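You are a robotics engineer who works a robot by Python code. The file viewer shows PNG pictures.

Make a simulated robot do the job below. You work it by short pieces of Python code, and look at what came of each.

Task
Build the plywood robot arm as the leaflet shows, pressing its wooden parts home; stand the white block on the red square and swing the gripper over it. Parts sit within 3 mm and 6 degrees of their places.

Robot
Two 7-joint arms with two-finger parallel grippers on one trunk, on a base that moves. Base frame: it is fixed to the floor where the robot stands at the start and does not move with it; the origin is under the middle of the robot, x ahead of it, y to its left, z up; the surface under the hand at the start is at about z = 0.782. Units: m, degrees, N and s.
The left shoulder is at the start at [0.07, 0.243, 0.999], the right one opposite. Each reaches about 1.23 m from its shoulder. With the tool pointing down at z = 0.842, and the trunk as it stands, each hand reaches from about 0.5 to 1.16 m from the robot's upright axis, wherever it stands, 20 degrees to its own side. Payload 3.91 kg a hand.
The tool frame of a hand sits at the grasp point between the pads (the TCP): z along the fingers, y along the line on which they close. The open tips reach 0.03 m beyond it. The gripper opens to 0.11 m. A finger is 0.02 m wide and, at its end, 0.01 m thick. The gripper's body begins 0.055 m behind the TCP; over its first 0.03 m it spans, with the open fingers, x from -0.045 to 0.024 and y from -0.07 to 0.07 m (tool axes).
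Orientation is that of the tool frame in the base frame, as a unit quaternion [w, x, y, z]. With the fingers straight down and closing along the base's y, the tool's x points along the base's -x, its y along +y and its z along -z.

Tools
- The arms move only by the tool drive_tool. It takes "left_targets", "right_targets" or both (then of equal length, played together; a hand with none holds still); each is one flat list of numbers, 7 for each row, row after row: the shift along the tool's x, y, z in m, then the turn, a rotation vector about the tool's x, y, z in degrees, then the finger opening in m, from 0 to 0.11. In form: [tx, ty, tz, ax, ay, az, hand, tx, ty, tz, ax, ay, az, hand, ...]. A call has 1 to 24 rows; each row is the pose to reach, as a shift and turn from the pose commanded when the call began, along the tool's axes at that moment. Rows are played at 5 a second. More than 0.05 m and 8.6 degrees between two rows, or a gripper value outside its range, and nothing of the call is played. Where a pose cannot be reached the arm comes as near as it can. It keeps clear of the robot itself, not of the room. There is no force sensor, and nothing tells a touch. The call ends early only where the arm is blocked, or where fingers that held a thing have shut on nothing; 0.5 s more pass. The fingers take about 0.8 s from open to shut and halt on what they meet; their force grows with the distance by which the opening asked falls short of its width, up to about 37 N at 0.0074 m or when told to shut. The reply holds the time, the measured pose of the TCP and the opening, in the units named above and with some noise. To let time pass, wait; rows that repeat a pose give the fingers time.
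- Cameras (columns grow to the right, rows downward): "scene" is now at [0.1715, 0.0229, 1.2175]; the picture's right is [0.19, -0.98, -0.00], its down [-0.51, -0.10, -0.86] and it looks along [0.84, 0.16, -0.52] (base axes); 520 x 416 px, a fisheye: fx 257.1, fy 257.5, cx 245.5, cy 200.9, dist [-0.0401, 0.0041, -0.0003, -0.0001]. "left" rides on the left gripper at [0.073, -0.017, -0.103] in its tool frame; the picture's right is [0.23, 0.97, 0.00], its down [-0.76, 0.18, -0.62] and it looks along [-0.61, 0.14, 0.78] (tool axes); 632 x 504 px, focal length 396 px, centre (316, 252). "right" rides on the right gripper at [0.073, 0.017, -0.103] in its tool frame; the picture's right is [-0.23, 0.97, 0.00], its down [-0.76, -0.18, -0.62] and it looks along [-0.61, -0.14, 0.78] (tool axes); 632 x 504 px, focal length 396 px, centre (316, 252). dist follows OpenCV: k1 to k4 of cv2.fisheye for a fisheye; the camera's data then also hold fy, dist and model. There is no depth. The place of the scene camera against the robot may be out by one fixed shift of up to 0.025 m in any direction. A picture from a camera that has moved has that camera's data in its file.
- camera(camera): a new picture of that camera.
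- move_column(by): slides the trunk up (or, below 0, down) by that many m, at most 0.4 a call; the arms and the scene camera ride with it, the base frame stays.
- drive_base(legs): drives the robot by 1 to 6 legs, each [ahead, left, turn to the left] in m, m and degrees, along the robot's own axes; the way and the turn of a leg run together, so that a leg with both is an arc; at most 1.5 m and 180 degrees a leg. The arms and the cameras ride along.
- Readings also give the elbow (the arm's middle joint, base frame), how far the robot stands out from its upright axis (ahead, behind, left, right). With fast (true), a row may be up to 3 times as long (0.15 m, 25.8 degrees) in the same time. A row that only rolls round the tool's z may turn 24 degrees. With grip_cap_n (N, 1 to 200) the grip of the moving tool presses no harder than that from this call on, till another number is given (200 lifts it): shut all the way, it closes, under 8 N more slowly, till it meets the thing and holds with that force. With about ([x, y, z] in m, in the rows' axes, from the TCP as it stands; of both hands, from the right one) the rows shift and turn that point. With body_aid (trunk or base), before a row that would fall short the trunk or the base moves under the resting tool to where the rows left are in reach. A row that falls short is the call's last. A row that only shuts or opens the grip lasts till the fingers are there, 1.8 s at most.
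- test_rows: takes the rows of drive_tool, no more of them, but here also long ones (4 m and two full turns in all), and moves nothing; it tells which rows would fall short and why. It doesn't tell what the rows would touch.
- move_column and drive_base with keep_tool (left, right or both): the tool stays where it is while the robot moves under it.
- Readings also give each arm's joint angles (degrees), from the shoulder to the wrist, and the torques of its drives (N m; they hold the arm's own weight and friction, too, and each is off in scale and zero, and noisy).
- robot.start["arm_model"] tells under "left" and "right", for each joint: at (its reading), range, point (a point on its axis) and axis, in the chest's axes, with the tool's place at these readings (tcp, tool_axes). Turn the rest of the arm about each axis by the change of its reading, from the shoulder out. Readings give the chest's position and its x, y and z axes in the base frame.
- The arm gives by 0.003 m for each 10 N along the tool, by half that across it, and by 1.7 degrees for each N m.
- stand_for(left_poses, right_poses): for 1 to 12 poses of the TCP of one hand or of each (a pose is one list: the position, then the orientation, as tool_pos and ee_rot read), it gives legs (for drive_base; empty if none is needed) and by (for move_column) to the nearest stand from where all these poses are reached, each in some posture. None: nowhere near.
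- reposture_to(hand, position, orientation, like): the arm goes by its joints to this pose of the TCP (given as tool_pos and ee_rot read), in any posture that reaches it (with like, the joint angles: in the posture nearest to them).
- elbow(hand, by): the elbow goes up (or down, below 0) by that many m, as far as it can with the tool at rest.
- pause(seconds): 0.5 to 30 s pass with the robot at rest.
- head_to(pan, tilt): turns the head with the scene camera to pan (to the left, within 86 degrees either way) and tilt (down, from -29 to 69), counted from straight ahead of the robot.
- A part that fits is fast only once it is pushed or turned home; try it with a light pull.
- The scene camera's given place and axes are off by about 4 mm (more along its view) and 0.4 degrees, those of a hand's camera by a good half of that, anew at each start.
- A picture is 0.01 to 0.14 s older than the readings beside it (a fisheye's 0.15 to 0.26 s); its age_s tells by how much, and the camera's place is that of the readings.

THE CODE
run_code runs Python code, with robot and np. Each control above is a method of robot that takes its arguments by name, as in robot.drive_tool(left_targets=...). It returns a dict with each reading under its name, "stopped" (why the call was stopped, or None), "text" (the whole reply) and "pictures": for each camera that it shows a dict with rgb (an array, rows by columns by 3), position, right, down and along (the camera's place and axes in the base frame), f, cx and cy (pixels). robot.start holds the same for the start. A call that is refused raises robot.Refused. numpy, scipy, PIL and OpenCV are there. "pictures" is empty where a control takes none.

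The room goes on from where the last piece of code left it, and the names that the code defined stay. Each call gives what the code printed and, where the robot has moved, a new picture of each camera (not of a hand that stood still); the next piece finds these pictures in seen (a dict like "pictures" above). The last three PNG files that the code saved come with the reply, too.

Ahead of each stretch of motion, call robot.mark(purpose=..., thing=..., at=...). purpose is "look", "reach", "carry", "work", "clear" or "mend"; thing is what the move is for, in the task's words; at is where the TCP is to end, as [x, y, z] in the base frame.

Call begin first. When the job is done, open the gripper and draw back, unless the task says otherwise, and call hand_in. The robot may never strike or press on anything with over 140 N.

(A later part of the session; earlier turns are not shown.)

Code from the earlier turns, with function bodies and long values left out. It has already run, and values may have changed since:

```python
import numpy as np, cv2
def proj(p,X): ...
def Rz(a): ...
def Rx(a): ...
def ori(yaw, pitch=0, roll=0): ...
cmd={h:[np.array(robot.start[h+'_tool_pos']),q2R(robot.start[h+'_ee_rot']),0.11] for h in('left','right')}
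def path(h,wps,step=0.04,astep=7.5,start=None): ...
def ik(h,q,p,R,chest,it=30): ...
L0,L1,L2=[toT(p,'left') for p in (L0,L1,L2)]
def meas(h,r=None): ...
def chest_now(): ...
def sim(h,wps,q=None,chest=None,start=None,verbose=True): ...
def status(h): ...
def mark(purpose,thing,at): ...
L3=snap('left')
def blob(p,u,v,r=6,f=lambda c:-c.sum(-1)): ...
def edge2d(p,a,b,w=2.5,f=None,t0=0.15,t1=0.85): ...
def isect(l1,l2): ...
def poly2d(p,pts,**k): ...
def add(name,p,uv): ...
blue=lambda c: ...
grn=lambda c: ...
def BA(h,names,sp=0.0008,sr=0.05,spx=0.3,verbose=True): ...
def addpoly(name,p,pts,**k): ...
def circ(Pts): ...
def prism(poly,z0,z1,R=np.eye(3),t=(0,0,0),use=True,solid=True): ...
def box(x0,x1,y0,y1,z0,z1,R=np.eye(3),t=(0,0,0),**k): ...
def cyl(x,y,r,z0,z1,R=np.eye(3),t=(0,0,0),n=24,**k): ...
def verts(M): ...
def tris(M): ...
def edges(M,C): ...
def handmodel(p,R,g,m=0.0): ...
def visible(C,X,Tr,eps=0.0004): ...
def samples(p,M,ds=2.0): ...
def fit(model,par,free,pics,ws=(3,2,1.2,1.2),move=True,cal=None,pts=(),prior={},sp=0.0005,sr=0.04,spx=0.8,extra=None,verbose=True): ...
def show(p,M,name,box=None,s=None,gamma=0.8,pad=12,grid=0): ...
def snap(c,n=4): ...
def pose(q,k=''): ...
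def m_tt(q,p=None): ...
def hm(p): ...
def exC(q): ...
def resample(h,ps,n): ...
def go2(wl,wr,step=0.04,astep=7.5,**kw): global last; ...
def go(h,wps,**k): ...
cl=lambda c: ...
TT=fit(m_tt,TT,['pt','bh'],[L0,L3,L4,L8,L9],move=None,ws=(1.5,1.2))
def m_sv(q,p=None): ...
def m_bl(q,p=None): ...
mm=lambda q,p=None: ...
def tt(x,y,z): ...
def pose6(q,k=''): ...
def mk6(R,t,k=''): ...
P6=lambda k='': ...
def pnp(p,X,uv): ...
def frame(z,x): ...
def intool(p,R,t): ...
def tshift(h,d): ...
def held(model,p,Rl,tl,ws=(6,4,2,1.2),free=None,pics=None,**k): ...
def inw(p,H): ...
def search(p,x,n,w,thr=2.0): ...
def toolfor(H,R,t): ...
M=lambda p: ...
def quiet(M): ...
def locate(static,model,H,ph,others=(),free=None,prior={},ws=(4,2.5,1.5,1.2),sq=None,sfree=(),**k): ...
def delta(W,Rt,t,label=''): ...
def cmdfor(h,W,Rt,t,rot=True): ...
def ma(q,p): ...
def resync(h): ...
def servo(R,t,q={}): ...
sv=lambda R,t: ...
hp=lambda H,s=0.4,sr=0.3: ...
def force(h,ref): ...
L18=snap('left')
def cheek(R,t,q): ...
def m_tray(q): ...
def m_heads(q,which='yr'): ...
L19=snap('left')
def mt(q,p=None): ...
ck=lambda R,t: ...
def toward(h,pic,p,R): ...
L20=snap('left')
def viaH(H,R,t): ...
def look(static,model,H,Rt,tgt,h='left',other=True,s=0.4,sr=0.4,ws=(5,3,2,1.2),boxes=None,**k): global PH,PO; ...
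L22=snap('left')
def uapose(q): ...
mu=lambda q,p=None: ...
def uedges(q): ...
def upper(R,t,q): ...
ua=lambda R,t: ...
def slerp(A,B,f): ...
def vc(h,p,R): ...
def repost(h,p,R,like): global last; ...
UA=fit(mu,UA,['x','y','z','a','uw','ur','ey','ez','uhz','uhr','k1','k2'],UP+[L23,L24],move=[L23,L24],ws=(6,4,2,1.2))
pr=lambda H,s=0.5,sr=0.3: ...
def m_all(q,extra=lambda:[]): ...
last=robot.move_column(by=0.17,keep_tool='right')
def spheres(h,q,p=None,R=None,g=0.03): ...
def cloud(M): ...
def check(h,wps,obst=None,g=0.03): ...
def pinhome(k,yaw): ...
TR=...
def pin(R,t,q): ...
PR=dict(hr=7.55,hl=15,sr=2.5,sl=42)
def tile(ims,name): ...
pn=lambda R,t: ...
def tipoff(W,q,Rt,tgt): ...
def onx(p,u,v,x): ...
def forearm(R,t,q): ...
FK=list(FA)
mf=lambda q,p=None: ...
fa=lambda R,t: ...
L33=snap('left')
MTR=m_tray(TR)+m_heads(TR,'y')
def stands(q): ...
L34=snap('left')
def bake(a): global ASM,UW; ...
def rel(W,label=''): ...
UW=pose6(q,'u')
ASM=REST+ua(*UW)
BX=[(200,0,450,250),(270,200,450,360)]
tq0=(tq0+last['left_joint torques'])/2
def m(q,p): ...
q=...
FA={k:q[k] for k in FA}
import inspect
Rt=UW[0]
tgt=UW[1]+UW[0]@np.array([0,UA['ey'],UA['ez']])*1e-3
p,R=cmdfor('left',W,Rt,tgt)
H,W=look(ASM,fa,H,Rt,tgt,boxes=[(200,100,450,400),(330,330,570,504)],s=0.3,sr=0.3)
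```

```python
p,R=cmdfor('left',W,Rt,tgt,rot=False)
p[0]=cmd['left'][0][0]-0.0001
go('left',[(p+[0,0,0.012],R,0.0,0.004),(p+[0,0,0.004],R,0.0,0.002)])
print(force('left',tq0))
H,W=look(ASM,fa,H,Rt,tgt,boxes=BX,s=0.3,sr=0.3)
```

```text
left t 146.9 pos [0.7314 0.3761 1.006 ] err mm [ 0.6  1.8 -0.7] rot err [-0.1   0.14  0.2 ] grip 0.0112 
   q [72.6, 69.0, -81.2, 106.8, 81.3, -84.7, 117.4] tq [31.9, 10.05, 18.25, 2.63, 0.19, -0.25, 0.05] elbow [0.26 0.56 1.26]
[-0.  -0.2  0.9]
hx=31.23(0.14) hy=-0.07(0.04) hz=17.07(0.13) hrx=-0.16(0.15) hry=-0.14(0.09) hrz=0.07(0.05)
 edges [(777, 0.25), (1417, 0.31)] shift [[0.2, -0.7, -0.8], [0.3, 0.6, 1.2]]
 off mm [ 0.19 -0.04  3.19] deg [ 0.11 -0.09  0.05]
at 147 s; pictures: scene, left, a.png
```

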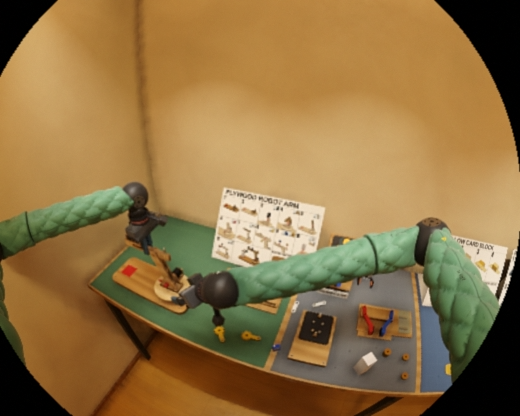

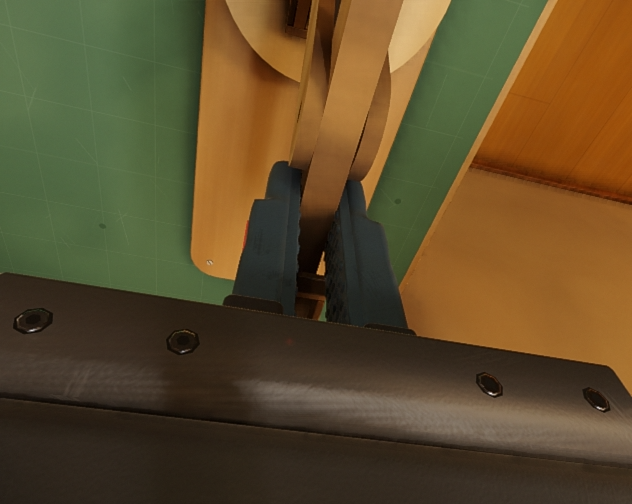

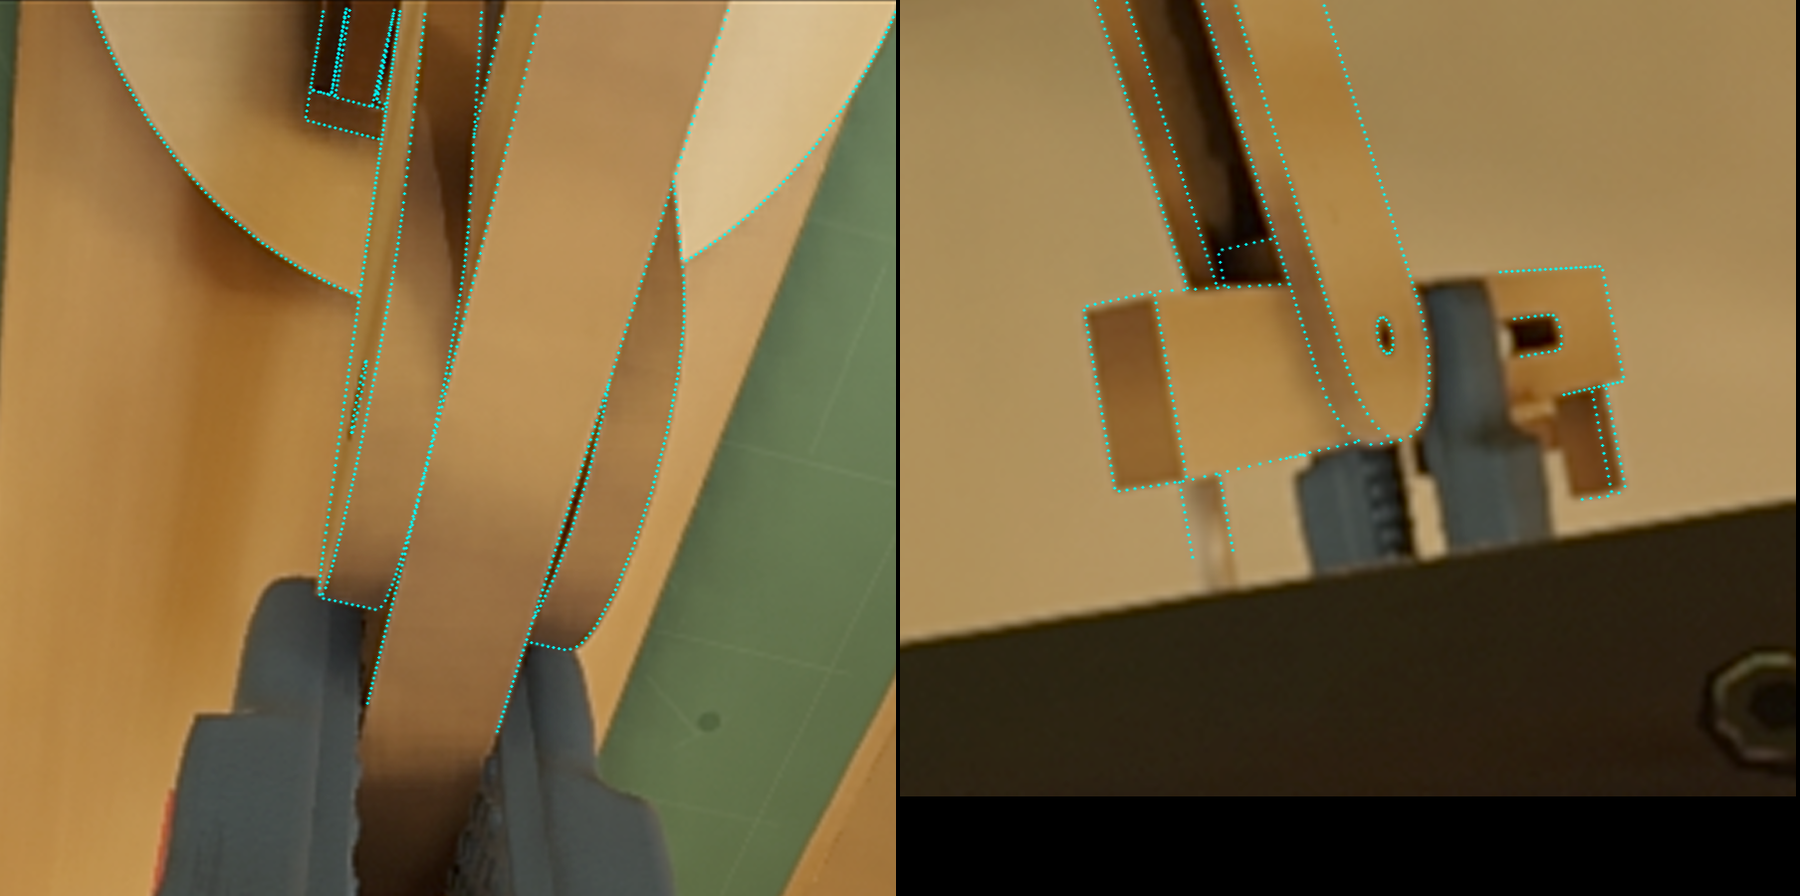

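```python
p0=cmd['left'][0]-[0,0,0.0032]
mark('work','forearm',p0)
tq0=last['left_joint torques']
go('left',[(p0+[0,0,-0.0035],None,0.0,0.0015)])
print(force('left',tq0))
H,W=look(ASM,fa,H,Rt,tgt,boxes=BX,s=0.6,sr=1)
```

```text
left t 148.1 pos [0.7322 0.3746 1.0012] err mm [1.4 0.3 1.2] rot err [-0.35  0.08  0.17] grip 0.0112 
   q [72.2, 69.0, -81.2, 106.6, 81.4, -84.2, 117.2] tq [28.07, 8.76, 15.15, 2.47, 0.16, -0.16, 0.14] elbow [0.26 0.56 1.25]
[-0.5  0.4  6.2]
hx=31.55(0.15) hy=-0.10(0.04) hz=16.72(0.15) hrx=-0.20(0.16) hry=0.06(0.09) hrz=0.03(0.05)
 edges [(807, 0.3), (1420, 0.31)] shift [[-0.2, 0.0, -0.4], [0.3, 0.5, 1.3]]
 off mm [-0.05 -0.49  0.08] deg [-0.28  0.06  0.04]
at 148 s; pictures: scene, left, a.png
```

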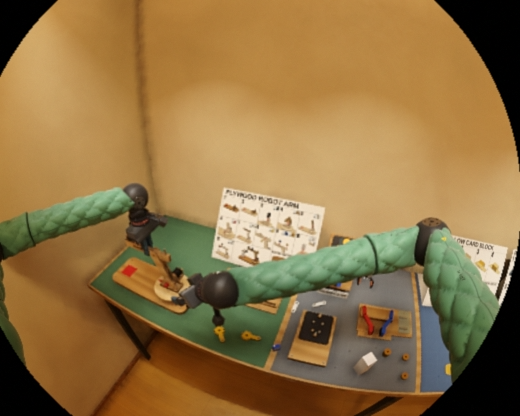

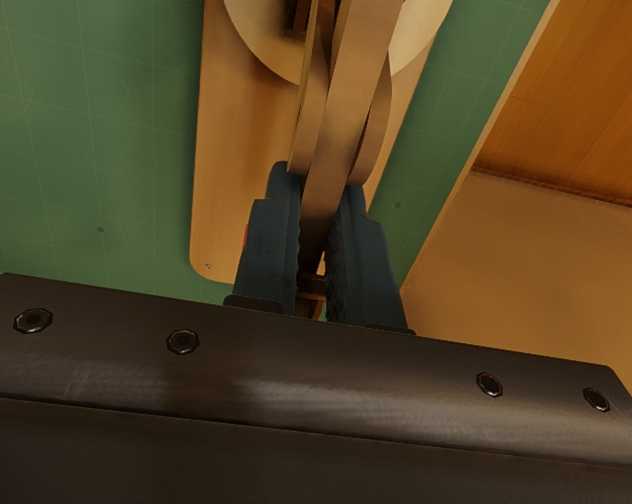

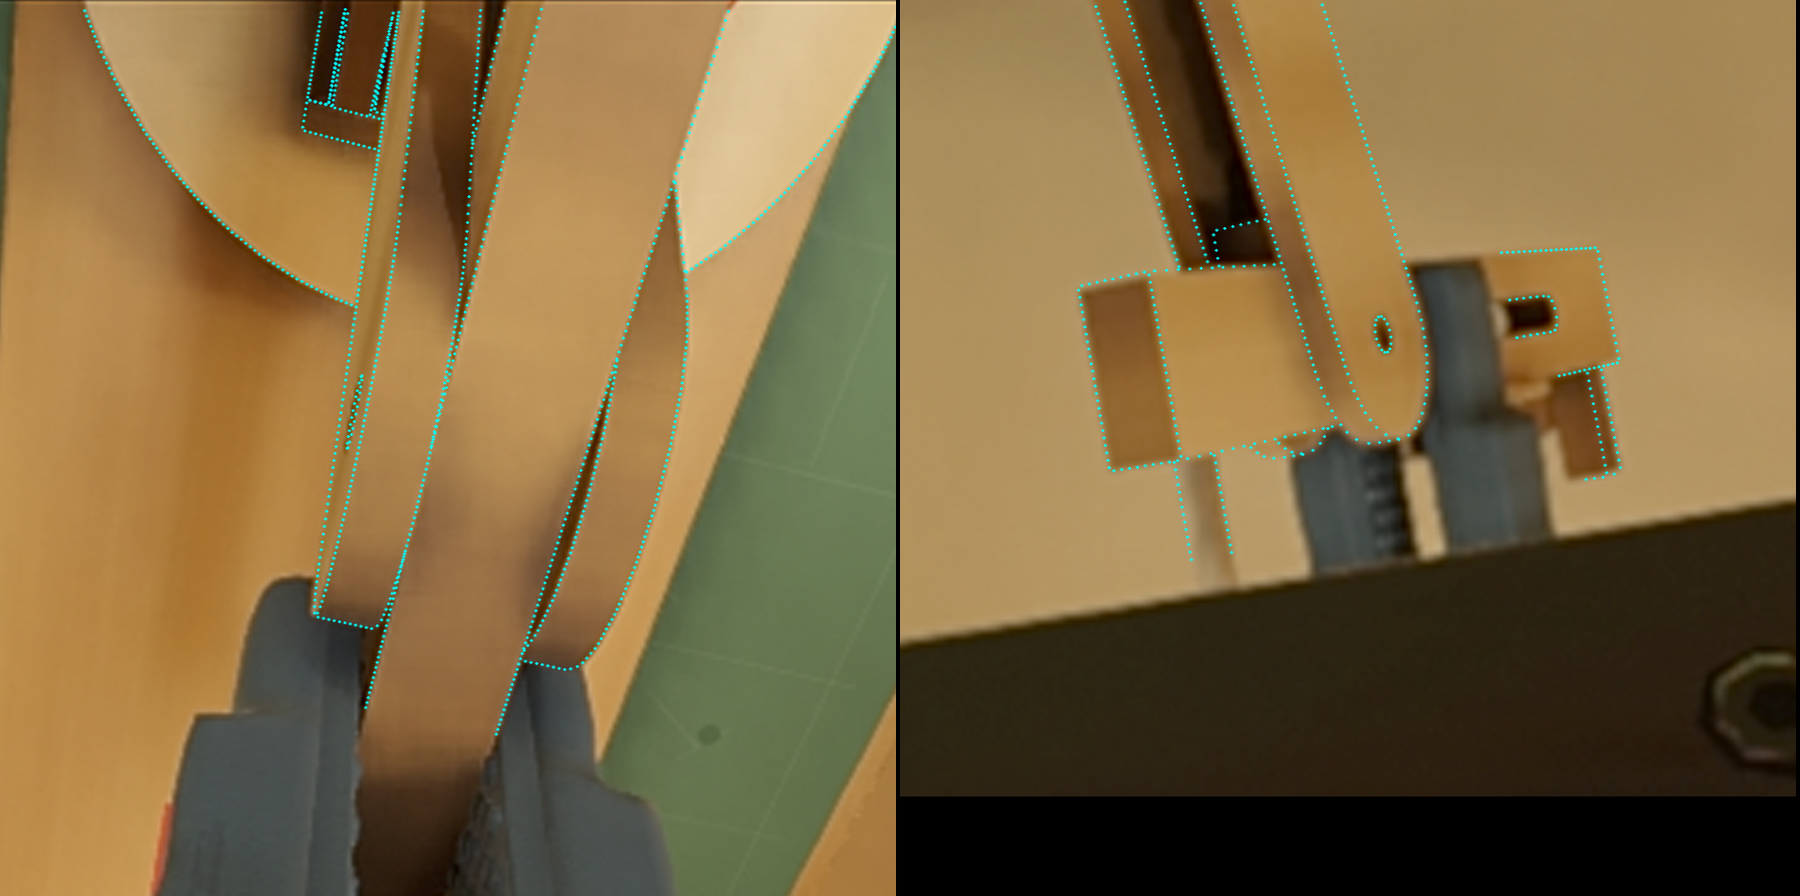

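```python
Rp0=cmd['left'][1].copy()
D=Rx(0.6); pp=W[1]+D@(p0-W[1])+[0,0.0006,0]
go('left',[(pp+[0,0,-0.0085],D@Rp0,0.0,0.0013)])
print(force('left',tq0))
H,W=look(ASM,fa,H,Rt,tgt,boxes=BX,s=0.6,sr=1)
```

```text
left t 149.2 pos [0.7327 0.3765 1.0028] err mm [1.9 1.8 7.5] rot err [-0.31 -0.04 -0.02] grip 0.0112 
   q [72.1, 68.8, -81.2, 106.5, 80.8, -84.4, 117.1] tq [23.37, 8.13, 10.22, 1.38, -0.02, 0.18, 0.23] elbow [0.27 0.56 1.25]
[-2.5  0.1 15.9]
hx=31.63(0.16) hy=-0.05(0.04) hz=16.29(0.15) hrx=-0.22(0.15) hry=0.78(0.09) hrz=0.02(0.05)
 edges [(788, 0.31), (1410, 0.33)] shift [[-0.4, -1.1, -1.1], [0.3, 0.4, 1.4]]
 off mm [ 0.02 -0.58  0.13] deg [-0.38  0.1  -0.24]
at 149 s; pictures: scene, a.png
```

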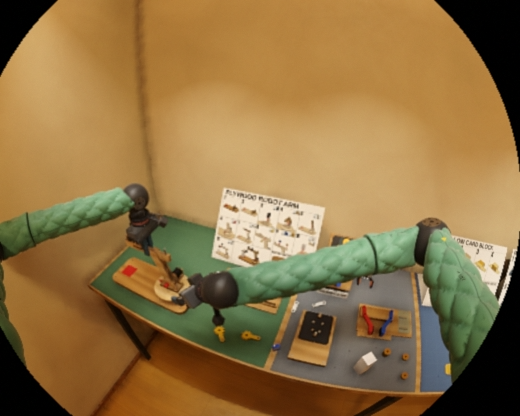

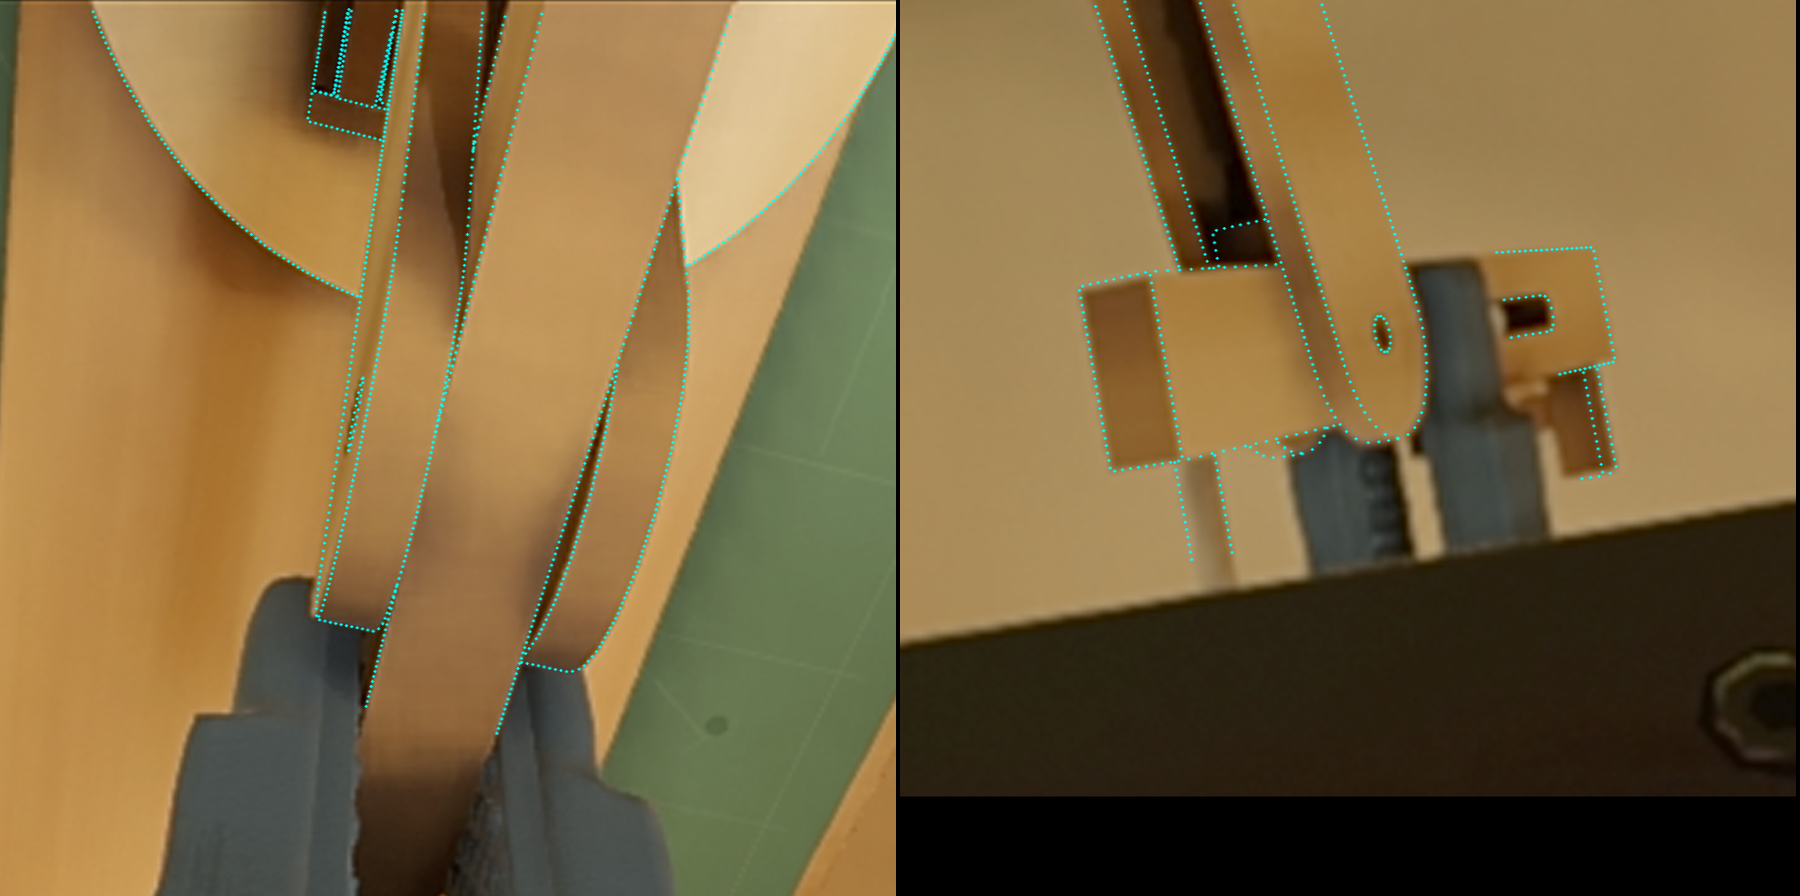

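```python
go('left',[(pp+[0,0,0.0025],None,0.0,0.004)])
print(force('left',tq0))
H,W=look(ASM,fa,H,Rt,tgt,boxes=BX,s=0.6,sr=1)
```

```text
left t 150.1 pos [0.7317 0.3747 1.002 ] err mm [ 0.9 -0.1 -4.3] rot err [-0.11  0.08 -0.04] grip 0.0112 
   q [72.2, 68.9, -81.0, 107.0, 80.6, -84.7, 117.3] tq [37.9, 13.55, 23.22, 2.02, -0.2, -0.52, 0.12] elbow [0.27 0.56 1.25]
[ 0.4 -2.8 -9.7]
hx=31.63(0.16) hy=-0.07(0.04) hz=16.21(0.15) hrx=0.16(0.15) hry=0.04(0.09) hrz=0.11(0.05)
 edges [(779, 0.3), (1398, 0.32)] shift [[0.2, 0.9, -0.8], [0.6, 1.4, 1.7]]
 off mm [ 0.12 -0.74  0.34] deg [-0.24  0.09 -0.37]
at 150 s; pictures: scene, a.png
```

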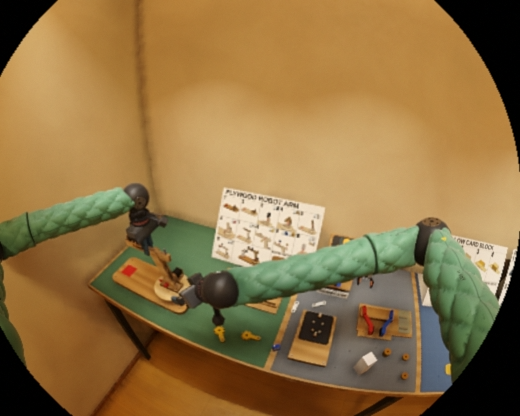

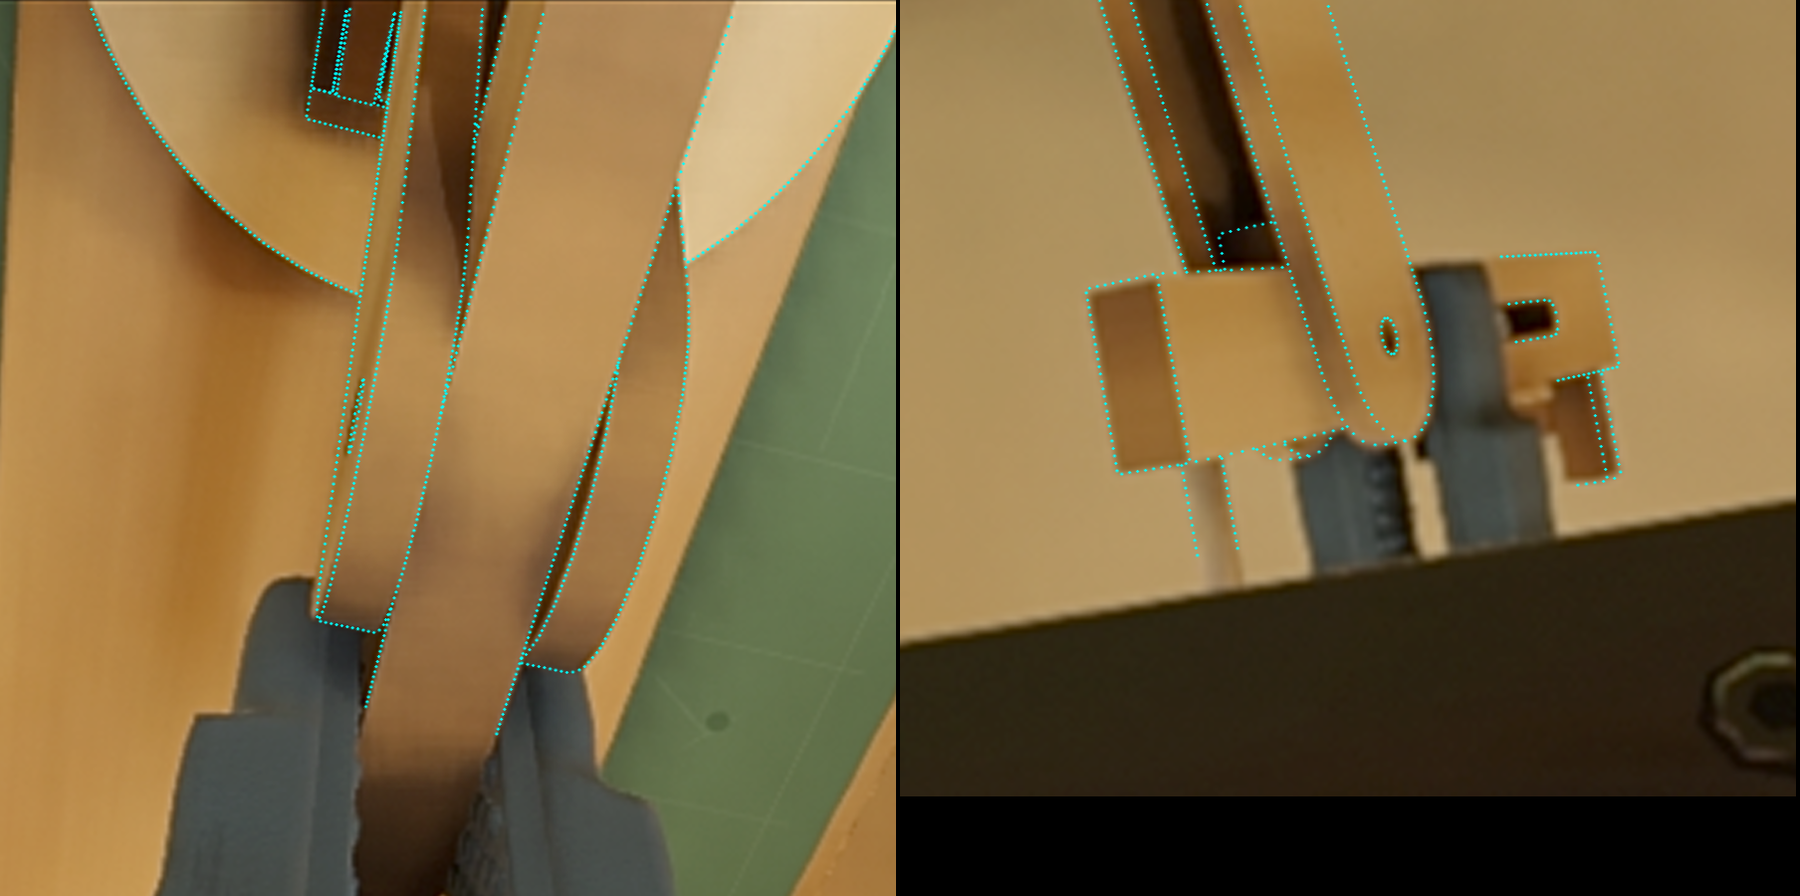

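```python
mark('clear','forearm',pp+[0,0,0.05])
go('left',[(pp+[0,0,-0.0015],None,0.0,0.004),(None,None,0.03)])
print(force('left',tq0))
print(PR,TR)
Gl=ori(0,60); gl=np.array([-6.4,0,-4.4])*1e-3-0.03*Gl[:,2]
for yaw in (-45,-30,-60,0):
    Rh,th=pinhome('y',yaw); print(yaw,th,th+Rh@gl,(Rh@Gl).round(2).tolist())
```

```text
left t 150.9 pos [0.7335 0.3753 1.0013] err mm [ 2.7  0.6 -1. ] rot err [-0.17  0.04 -0.02] grip 0.0301 
   q [72.0, 68.8, -81.0, 106.8, 80.6, -84.7, 117.3] tq [32.39, 10.31, 18.18, 3.01, 0.2, -0.34, 0.07] elbow [0.26 0.56 1.25]
[ 0.6  0.1 -0.5]
{'hr': np.float64(7.805808474714371), 'hl': 15, 'sr': 3.0, 'sl': 41} {'tx': np.float64(821.2609215038527), 'ty': np.float64(67.15519767751682), 'tz': np.float64(790.1732842403242), 'ta': np.float64(-0.15212956973315847), 'tx0': np.float64(-29.710588580954315), 'tx1': np.float64(119.87111333334454), 'ty0': np.float64(-136.11507668774655), 'ty1': np.float64(112.7187776914557), 'tth': np.float64(6.215010346718845), 'tp': np.float64(89.854770448128), 'ri': np.float64(3.687331422177907), 'ro': np.float64(7.511413794848545), 'rl': np.float64(36.29796350768981), 'rlo': np.float64(39.66808824147011), 'rh': np.float64(11.848685536840224), 'ypy': np.float64(59.847657387088105), 'rpy': np.float64(98.41805594992856), 'tr': 7.9, 'yph': np.float64(43.98109626889662), 'rph': np.float64(44.92921405435896), 'yhr': np.float64(7.958468349925067), 'rhr': np.float64(7.582031337605522), 'yhl': np.float64(15.440933338015999), 'rhl': np.float64(15.021170587047969), 'cl': 70, 'chs': np.float64(16.400363388091606), 'ctop': np.float64(55.35378498923516), 'cr': np.float64(19.009123328893356), 'ct': np.float64(5.981044744985814), 'chz': np.float64(30.266011079642016), 'chr': 3.2, 'AR0': array([[1., 0., 0.],
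       [0., 1., 0.],
       [0., 0., 1.]]), 'Arx': 0.0, 'Ary': np.float64(-0.11238131234685861), 'Arz': np.float64(-0.12705942534971645), 'Ax': np.float64(821.3848147385659), 'Ay': np.float64(67.17067742683577), 'Az': np.float64(790.1732842403242), 'BR0': array([[1., 0., 0.],
       [0., 1., 0.],
       [0., 0., 1.]]), 'Brx': 0.0, 'Bry': np.float64(-0.019296768728386943), 'Brz': np.float64(-0.09419070717770275), 'Bx': np.float64(821.1427849530799), 'By': np.float64(-22.4883608211071), 'Bz': np.float64(790.1732842403242)}
-45 [0.8214 0.127  0.8342] [0.8289 0.1195 0.8665] [[-0.61, 0.71, -0.35], [0.61, 0.71, 0.35], [0.5, 0.0, -0.87]]
-30 [0.8214 0.127  0.8342] [0.8306 0.1217 0.8665] [[-0.75, 0.5, -0.43], [0.43, 0.87, 0.25], [0.5, 0.0, -0.87]]
-60 [0.8214 0.127  0.8342] [0.8267 0.1178 0.8665] [[-0.43, 0.87, -0.25], [0.75, 0.5, 0.43], [0.5, 0.0, -0.87]]
0 [0.8214 0.127  0.8342] [0.832  0.127  0.8665] [[-0.87, 0.0, -0.5], [0.0, 1.0, 0.0], [0.5, 0.0, -0.87]]
at 151 s; pictures: scene, left
```

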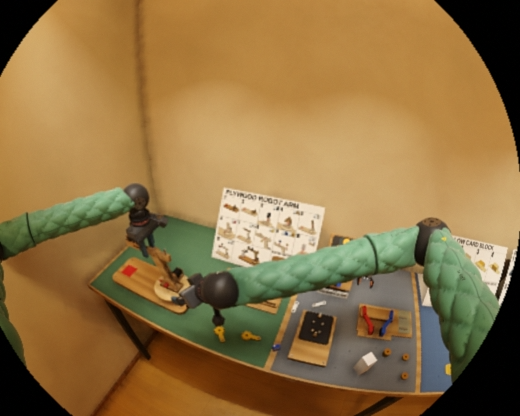

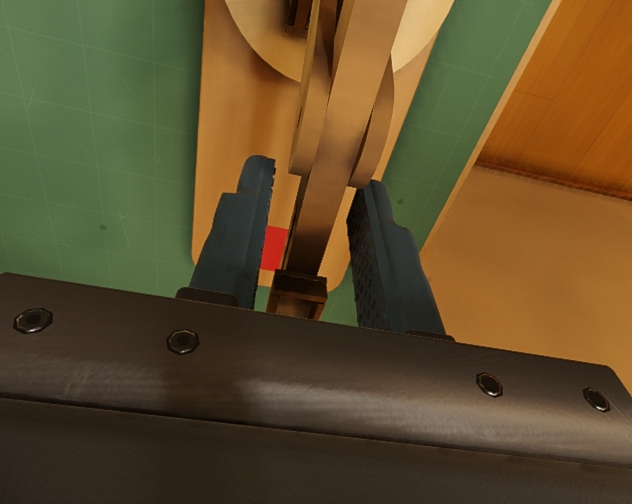

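```python
PL=snap('left'); PRt=snap('right'); PICS_FA=[PL,PRt]
def m_fa(q,_=None):
    D=Rz(q['a']-TT['a']); c=tt(0,0,0); R,t=pose6(q,'f')
    return m_all(q)+fa(D@R,D@(t-c)+c)
q=mk6(Rt,tgt,'f'); q['a']=TT['a']
q=fit(m_fa,q,P6('f')+['a'],[PL,PRt],ws=(4,2.5,1.5,1.2),prior=dict(fx=(tgt[0]*1e3,0.4),fy=(tgt[1]*1e3,0.6),fz=(tgt[2]*1e3,0.4)))
QF=q; delta(pose6(q,'f'),Rt,tgt)
tile([show(PL,m_fa(q),None,gamma=0.7,box=(150,0,470,330)),show(PRt,m_fa(q),None,gamma=0.7,box=BX[1])],'a.png')
```

```text
fx=732.02(0.03) fy=344.36(0.12) fz=984.44(0.11) frx=-0.38(0.11) fry=0.42(0.10) frz=0.31(0.08) a=-0.11(0.08)
 edges [(1196, 0.25), (1380, 0.29)] shift [[-0.1, -0.0, -0.7], [0.6, 0.8, 1.4]]
 off mm [-0.22 -0.27  0.03] deg [-0.38  0.42  0.31]
at 151 s; pictures: a.png
```

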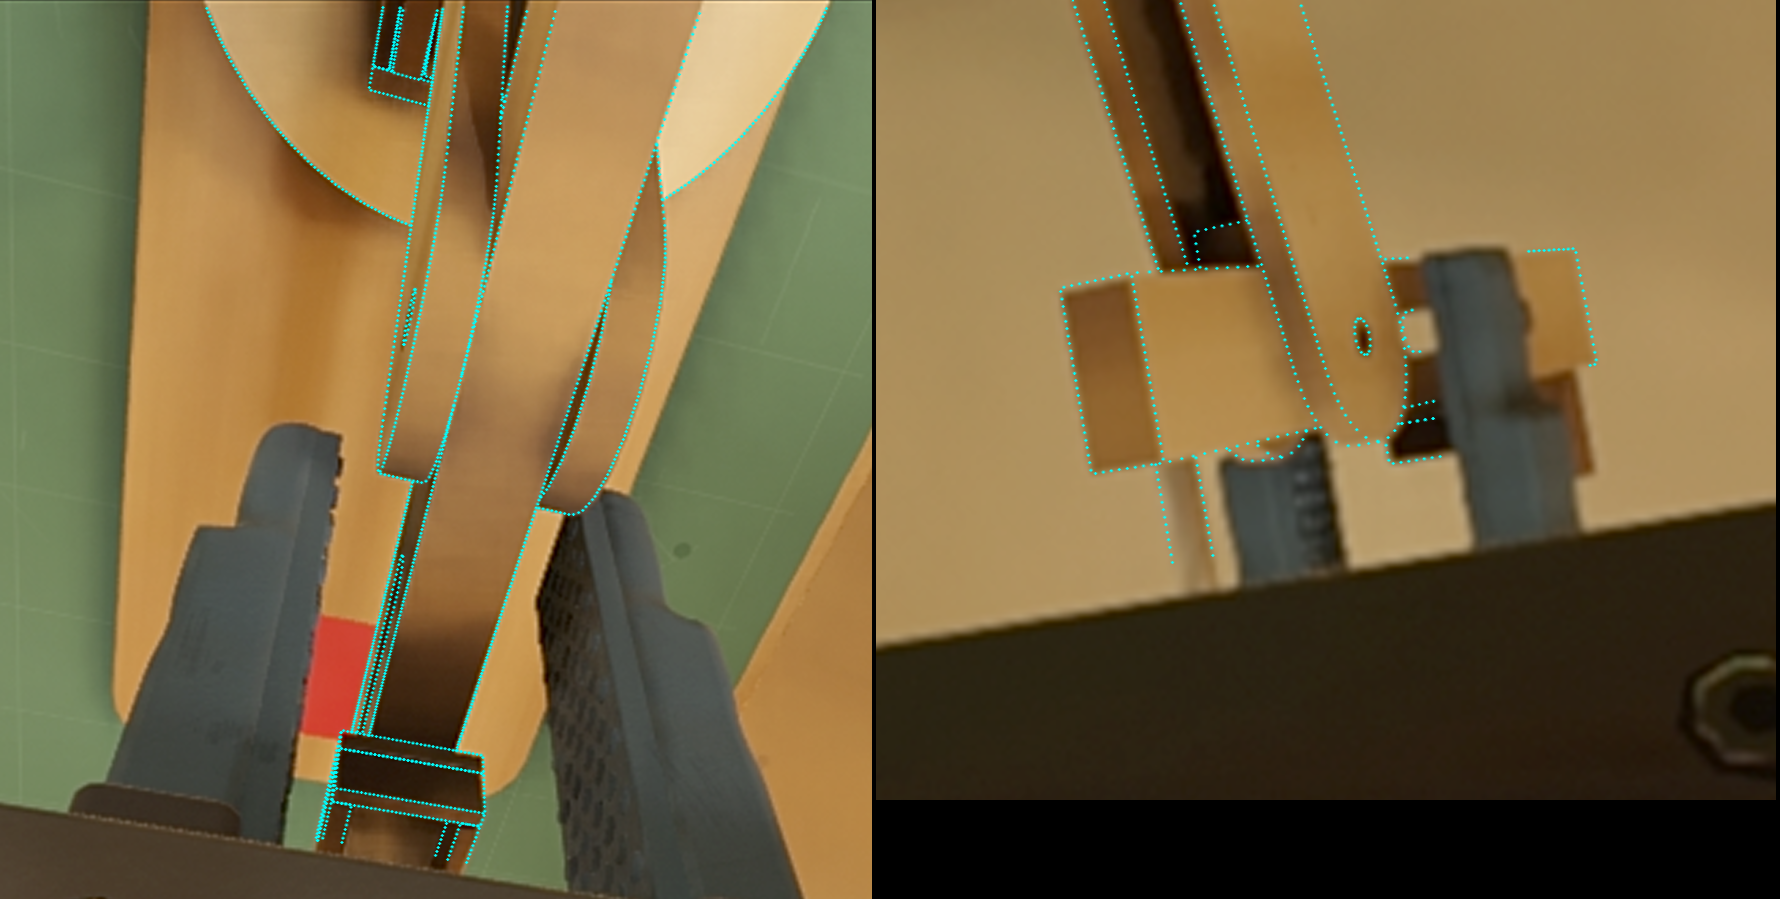

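```python
FW=pose6(QF,'f'); ASM=ASM+fa(*FW)
def bake(a):
    global ASM,UW,FW
    D=Rz(a-TT['a']); c=tt(0,0,0); ASM=m_all(dict(a=a)); UW=(D@UW[0],D@(UW[1]-c)+c); FW=(D@FW[0],D@(FW[1]-c)+c); TT['a']=a
bake(QF['a'])
PY=dict(hr=7.85,hl=15,sr=3.0,sl=25)
Rt=UW[0]; tgt=UW[1]+UW[0]@np.array([-11.4,35.2,149.7])*1e-3
for yaw in (-45,-30):
    Rh,th=pinhome('y',yaw); pg,Rg=th+Rh@gl,Rh@Gl
    c=cmd['left'][0]
    wp=[(c+[0,0,0.06],None,0.03),(np.array([0.79,0.24,1.09]),ori(40,-10),0.03),(pg+[0,0.01,0.12],slerp(ori(40,-10),Rg,0.8),0.03),(pg+[0,0,0.025],Rg,0.03),(pg,Rg,0.03)]
    check('left',wp)
```

```text
q [ 75.  69. -79. 107.  83. -89. 117.] e 0.000 elbow [0.27 0.56 1.27] other 0.174 cam body | model 0.006 finger
q [ 78.  56. -78. 103.  93. -96.  76.] e 0.000 elbow [0.39 0.52 1.25] other 0.134 finger finger | model 0.025 finger
q [  78.   36.  -90.   92.   86. -109.   19.] e 0.000 elbow [0.53 0.41 1.22] other 0.074 finger finger | model 0.062 finger
q [  74.   33.  -96.   88.   78. -106.    2.] e 0.000 elbow [0.54 0.38 1.19] other 0.053 fore body | model 0.063 fore
q [  73.   32.  -96.   87.   77. -104.    2.] e 0.000 elbow [0.54 0.38 1.17] other 0.043 fore body | model 0.05 fore
every row is in reach
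q [ 75.  69. -79. 107.  83. -89. 117.] e 0.000 elbow [0.27 0.56 1.27] other 0.174 cam body | model 0.006 finger
q [ 78.  56. -78. 103.  93. -96.  76.] e 0.000 elbow [0.39 0.52 1.25] other 0.134 finger finger | model 0.025 finger
q [  77.   37.  -88.   90.   90. -108.   28.] e 0.000 elbow [0.52 0.41 1.21] other 0.079 finger finger | model 0.063 finger
q [  73.   33.  -93.   86.   83. -106.   14.] e 0.000 elbow [0.54 0.38 1.18] other 0.066 fore body | model 0.052 fore
q [  72.   32.  -94.   84.   82. -105.   13.] e 0.000 elbow [0.54 0.38 1.17] other 0.057 fore body | model 0.039 fore
every row is in reach
at 151 s; pictures: scene
```

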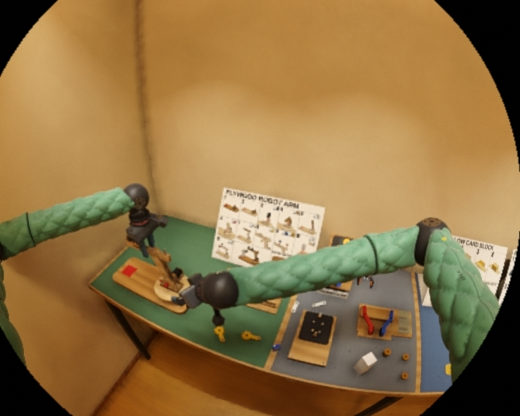

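```python
Rh,th=pinhome('y',-42); pg,Rg=th+Rh@gl,Rh@Gl
c=cmd['left'][0]
mark('reach','yellow pin',pg)
go('left',[(c+[0,0,0.035],None,0.03,0.02),(c+[0.003,-0.003,0.07],None,0.03),(np.array([0.79,0.24,1.09]),ori(40,-10),0.03),(pg+[0,0.005,0.10],slerp(ori(40,-10),Rg,0.9),0.03),(pg+[0,0,0.07],Rg,0.03)])
def clear(h,wps,obst=None,g=0.03):
    o='left' if h=='right' else 'right'; So=spheres(o,last[o+'_joint angles'],*meas(o),last[o+'_grip_width']); C=cloud(obst or ASM)
    q=np.array(last[h+'_joint angles']); b=9
    for p,R,_ in path(h,wps,0.025,8):
        q,e,pts=ik(h,q,p,R,chest_now()); S=spheres(h,q,p,R,g)
        b=min([b]+[np.linalg.norm(a-c)-r-s for a,r,n in S for c,s,m in So]+[np.linalg.norm(C-a,axis=1).min()-r for a,r,n in S])
    return b
PA=snap('left')
cl=clear('left',[(pg,Rg,0.03)]); print('clear',cl)
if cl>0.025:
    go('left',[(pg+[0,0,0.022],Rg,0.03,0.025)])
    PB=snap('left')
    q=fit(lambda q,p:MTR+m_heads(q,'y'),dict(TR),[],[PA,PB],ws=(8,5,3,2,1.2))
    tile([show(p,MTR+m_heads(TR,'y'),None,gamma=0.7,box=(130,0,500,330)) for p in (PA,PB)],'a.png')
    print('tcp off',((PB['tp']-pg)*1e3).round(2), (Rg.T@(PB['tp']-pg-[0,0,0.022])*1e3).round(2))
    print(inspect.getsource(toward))
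```

```text
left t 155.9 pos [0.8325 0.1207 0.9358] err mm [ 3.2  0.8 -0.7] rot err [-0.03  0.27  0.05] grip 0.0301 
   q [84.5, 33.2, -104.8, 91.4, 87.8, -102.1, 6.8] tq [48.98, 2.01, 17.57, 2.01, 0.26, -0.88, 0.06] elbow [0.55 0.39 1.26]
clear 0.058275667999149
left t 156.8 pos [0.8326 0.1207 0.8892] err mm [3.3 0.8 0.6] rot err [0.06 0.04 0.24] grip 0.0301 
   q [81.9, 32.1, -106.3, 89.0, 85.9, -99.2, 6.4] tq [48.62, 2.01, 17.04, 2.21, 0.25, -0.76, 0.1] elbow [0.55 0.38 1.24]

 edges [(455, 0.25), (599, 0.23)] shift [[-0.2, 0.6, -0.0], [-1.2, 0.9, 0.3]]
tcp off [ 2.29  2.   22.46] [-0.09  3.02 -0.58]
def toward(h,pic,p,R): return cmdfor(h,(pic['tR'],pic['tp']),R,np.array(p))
at 157 s; pictures: scene, left, a.png
```

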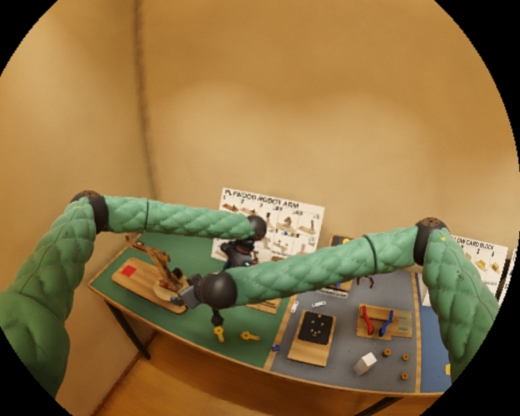

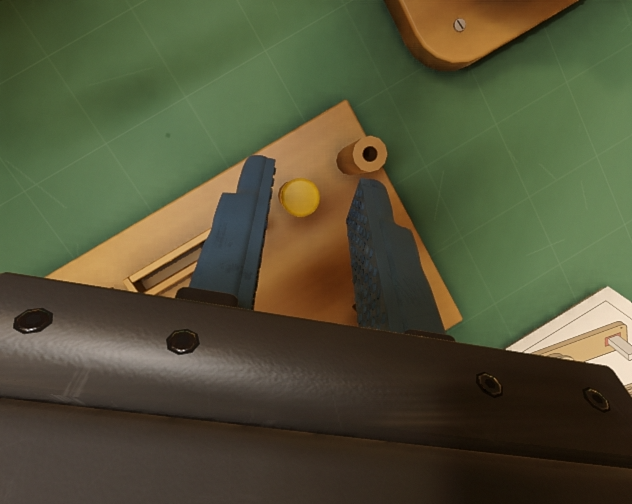

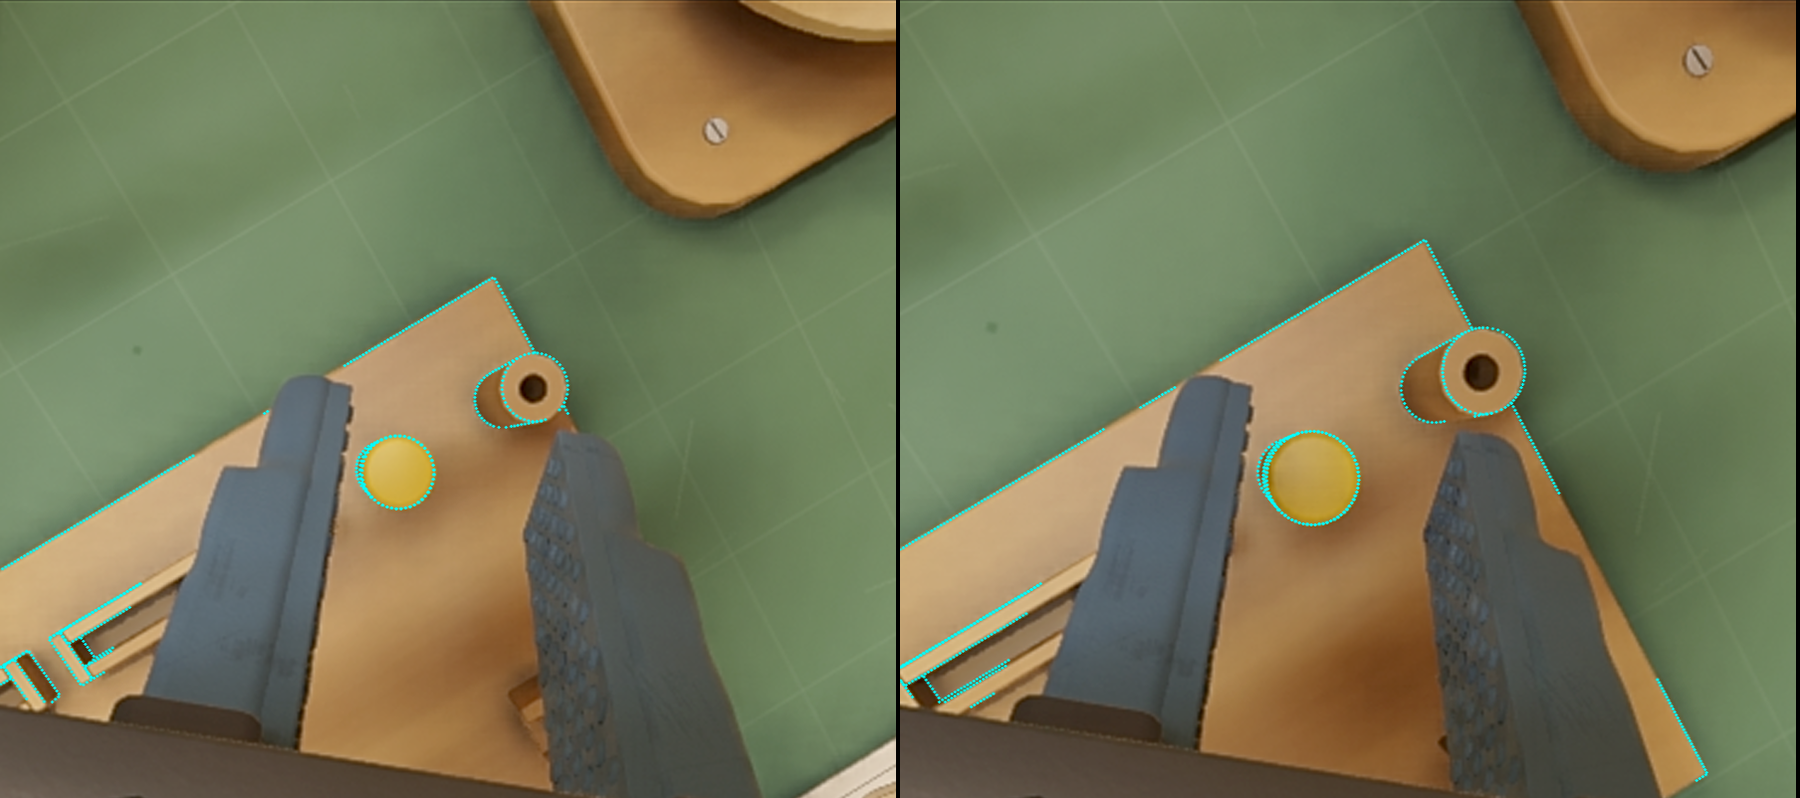

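```python
p,R=toward('left',PB,pg,Rg)
go('left',[(p+[0,0,0.012],R,0.03),(p,R,0.03,0.006)])
PC=snap('left')
q=fit(lambda q,p:MTR+m_heads(q,'y'),dict(TR),[],[PC],ws=(5,3,2,1.2))
def m_y(q,p): return MTR+[cyl(q['x'],q['y'],q['r'],q['z']-15,q['z'],np.eye(3),np.zeros(3))]
qy=fit(m_y,dict(x=th[0]*1e3,y=th[1]*1e3,z=th[2]*1e3+15.4,r=7.9),['x','y','z','r'],[PA,PB,PC],ws=(3,2,1.2))
show(PC,m_y(qy,0),'a.png',gamma=0.7,box=(180,50,450,330))
print('tcp off',((PC['tp']-pg)*1e3).round(2), (Rg.T@(PC['tp']-pg)*1e3).round(2), th*1e3)
```

```text
left t 157.6 pos [0.8291 0.1187 0.8655] err mm [ 2.1  0.7 -0.6] rot err [-0.26  0.23  0.1 ] grip 0.0301 
   q [80.3, 31.7, -106.4, 88.2, 84.8, -97.9, 6.0] tq [49.18, 2.53, 17.1, 2.6, 0.23, -0.71, 0.04] elbow [0.56 0.38 1.23]

 edges [(624, 0.16)] shift [[-0.3, 0.9, 0.9]]
x=821.46(0.17) y=127.10(0.16) z=849.29(2.29) r=8.01(0.12)
 edges [(461, 0.24), (577, 0.22), (596, 0.17)] shift [[-0.2, 0.7, 0.0], [-1.2, 1.0, 0.3], [-0.3, 1.0, 0.7]]
tcp off [-0.96  0.    0.39] [ 0.81 -0.64  0.02] [821.4198 127.0026 834.1544]
at 158 s; pictures: scene, left, a.png
```

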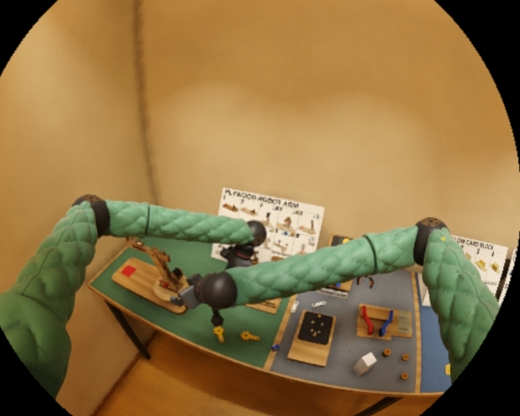

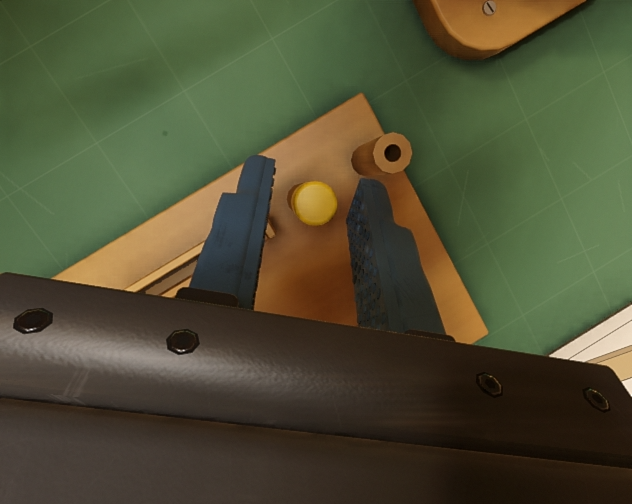

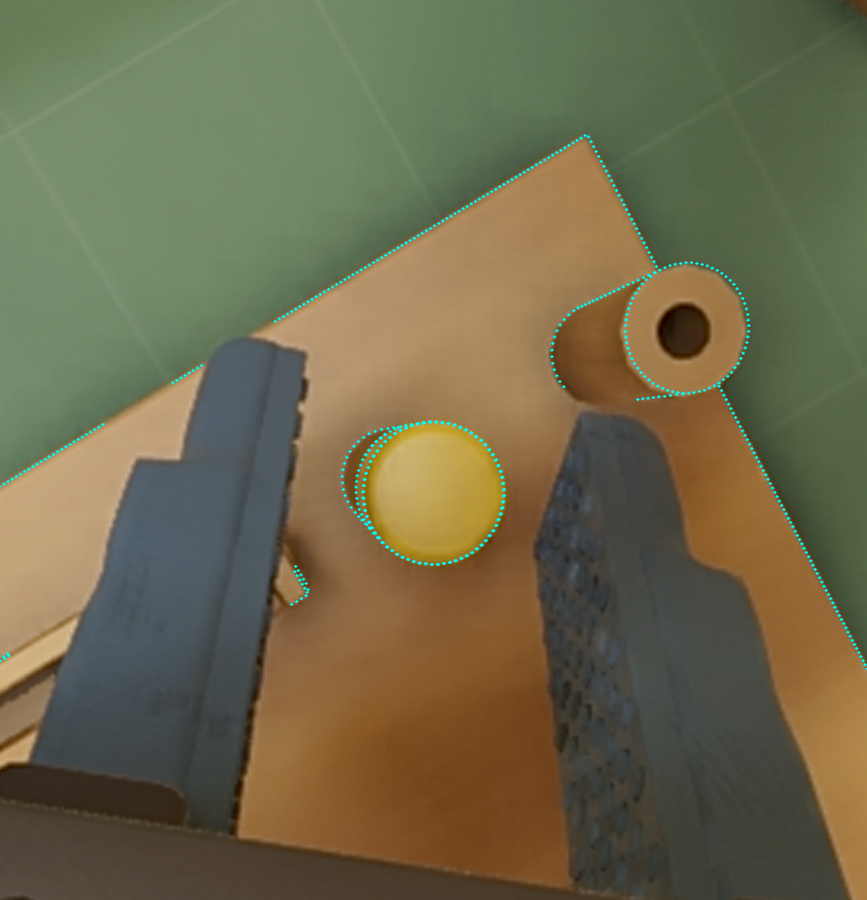

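```python
tq0=last['left_joint torques']
go('left',[(tshift('left',(-0.5,0.6,0)),None,0.02),(None,None,0.0)])
print(force('left',tq0))
PD=snap('left'); q=fit(lambda q,p:MTR,{},[],[PD],ws=(4,3,2,1.2)); H=intool(PD,Rh,th)
mark('carry','yellow pin',tgt+Rt@gl)
c=cmd['left'][0]
go('left',[(c+[0,0,0.01],None,0.0,0.004),(c+[0,0,0.045],None,0.0,0.009)])
print(force('left',tq0))
py=lambda R,t:pin(R,t,PY)
PE=snap('left'); PO=snap('right'); W=inw(PE,H)
uv=proj(PO,W[1])[0]; print(uv)
tile([show(PD,MTR+py(Rh,th),None,gamma=0.7,box=(180,50,450,330)),show(PE,MTR+py(*W),None,gamma=0.7,box=(180,50,450,330))],'a.png')
show(PO,MTR+py(*W),'b.png',gamma=0.7)
```

```text
left t 158.6 pos [0.8287 0.1174 0.8665] err mm [ 1.  -0.7  0.7] rot err [-0.14 -0.27  0.1 ] grip 0.0146 
   q [80.3, 31.8, -106.4, 88.3, 84.5, -97.7, 6.2] tq [48.55, 1.79, 16.76, 2.62, 0.37, -0.75, 0.04] elbow [0.56 0.38 1.23]
[0.7 0.3 0.3]

 edges [(673, 0.18)] shift [[0.2, 2.1, -0.5]]
left t 160.4 pos [0.8294 0.1194 0.9128] err mm [1.7 1.4 2. ] rot err [-0.17 -0.33  0.05] grip 0.0146 
   q [83.1, 33.0, -105.6, 90.9, 86.5, -100.0, 6.8] tq [47.52, 1.11, 17.12, 1.79, 0.38, -0.88, 0.0] elbow [0.55 0.38 1.26]
[ 0.8 -0.1  0. ]
[-33.3905 117.1903]
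at 160 s; pictures: scene, left, a.png, b.png
```

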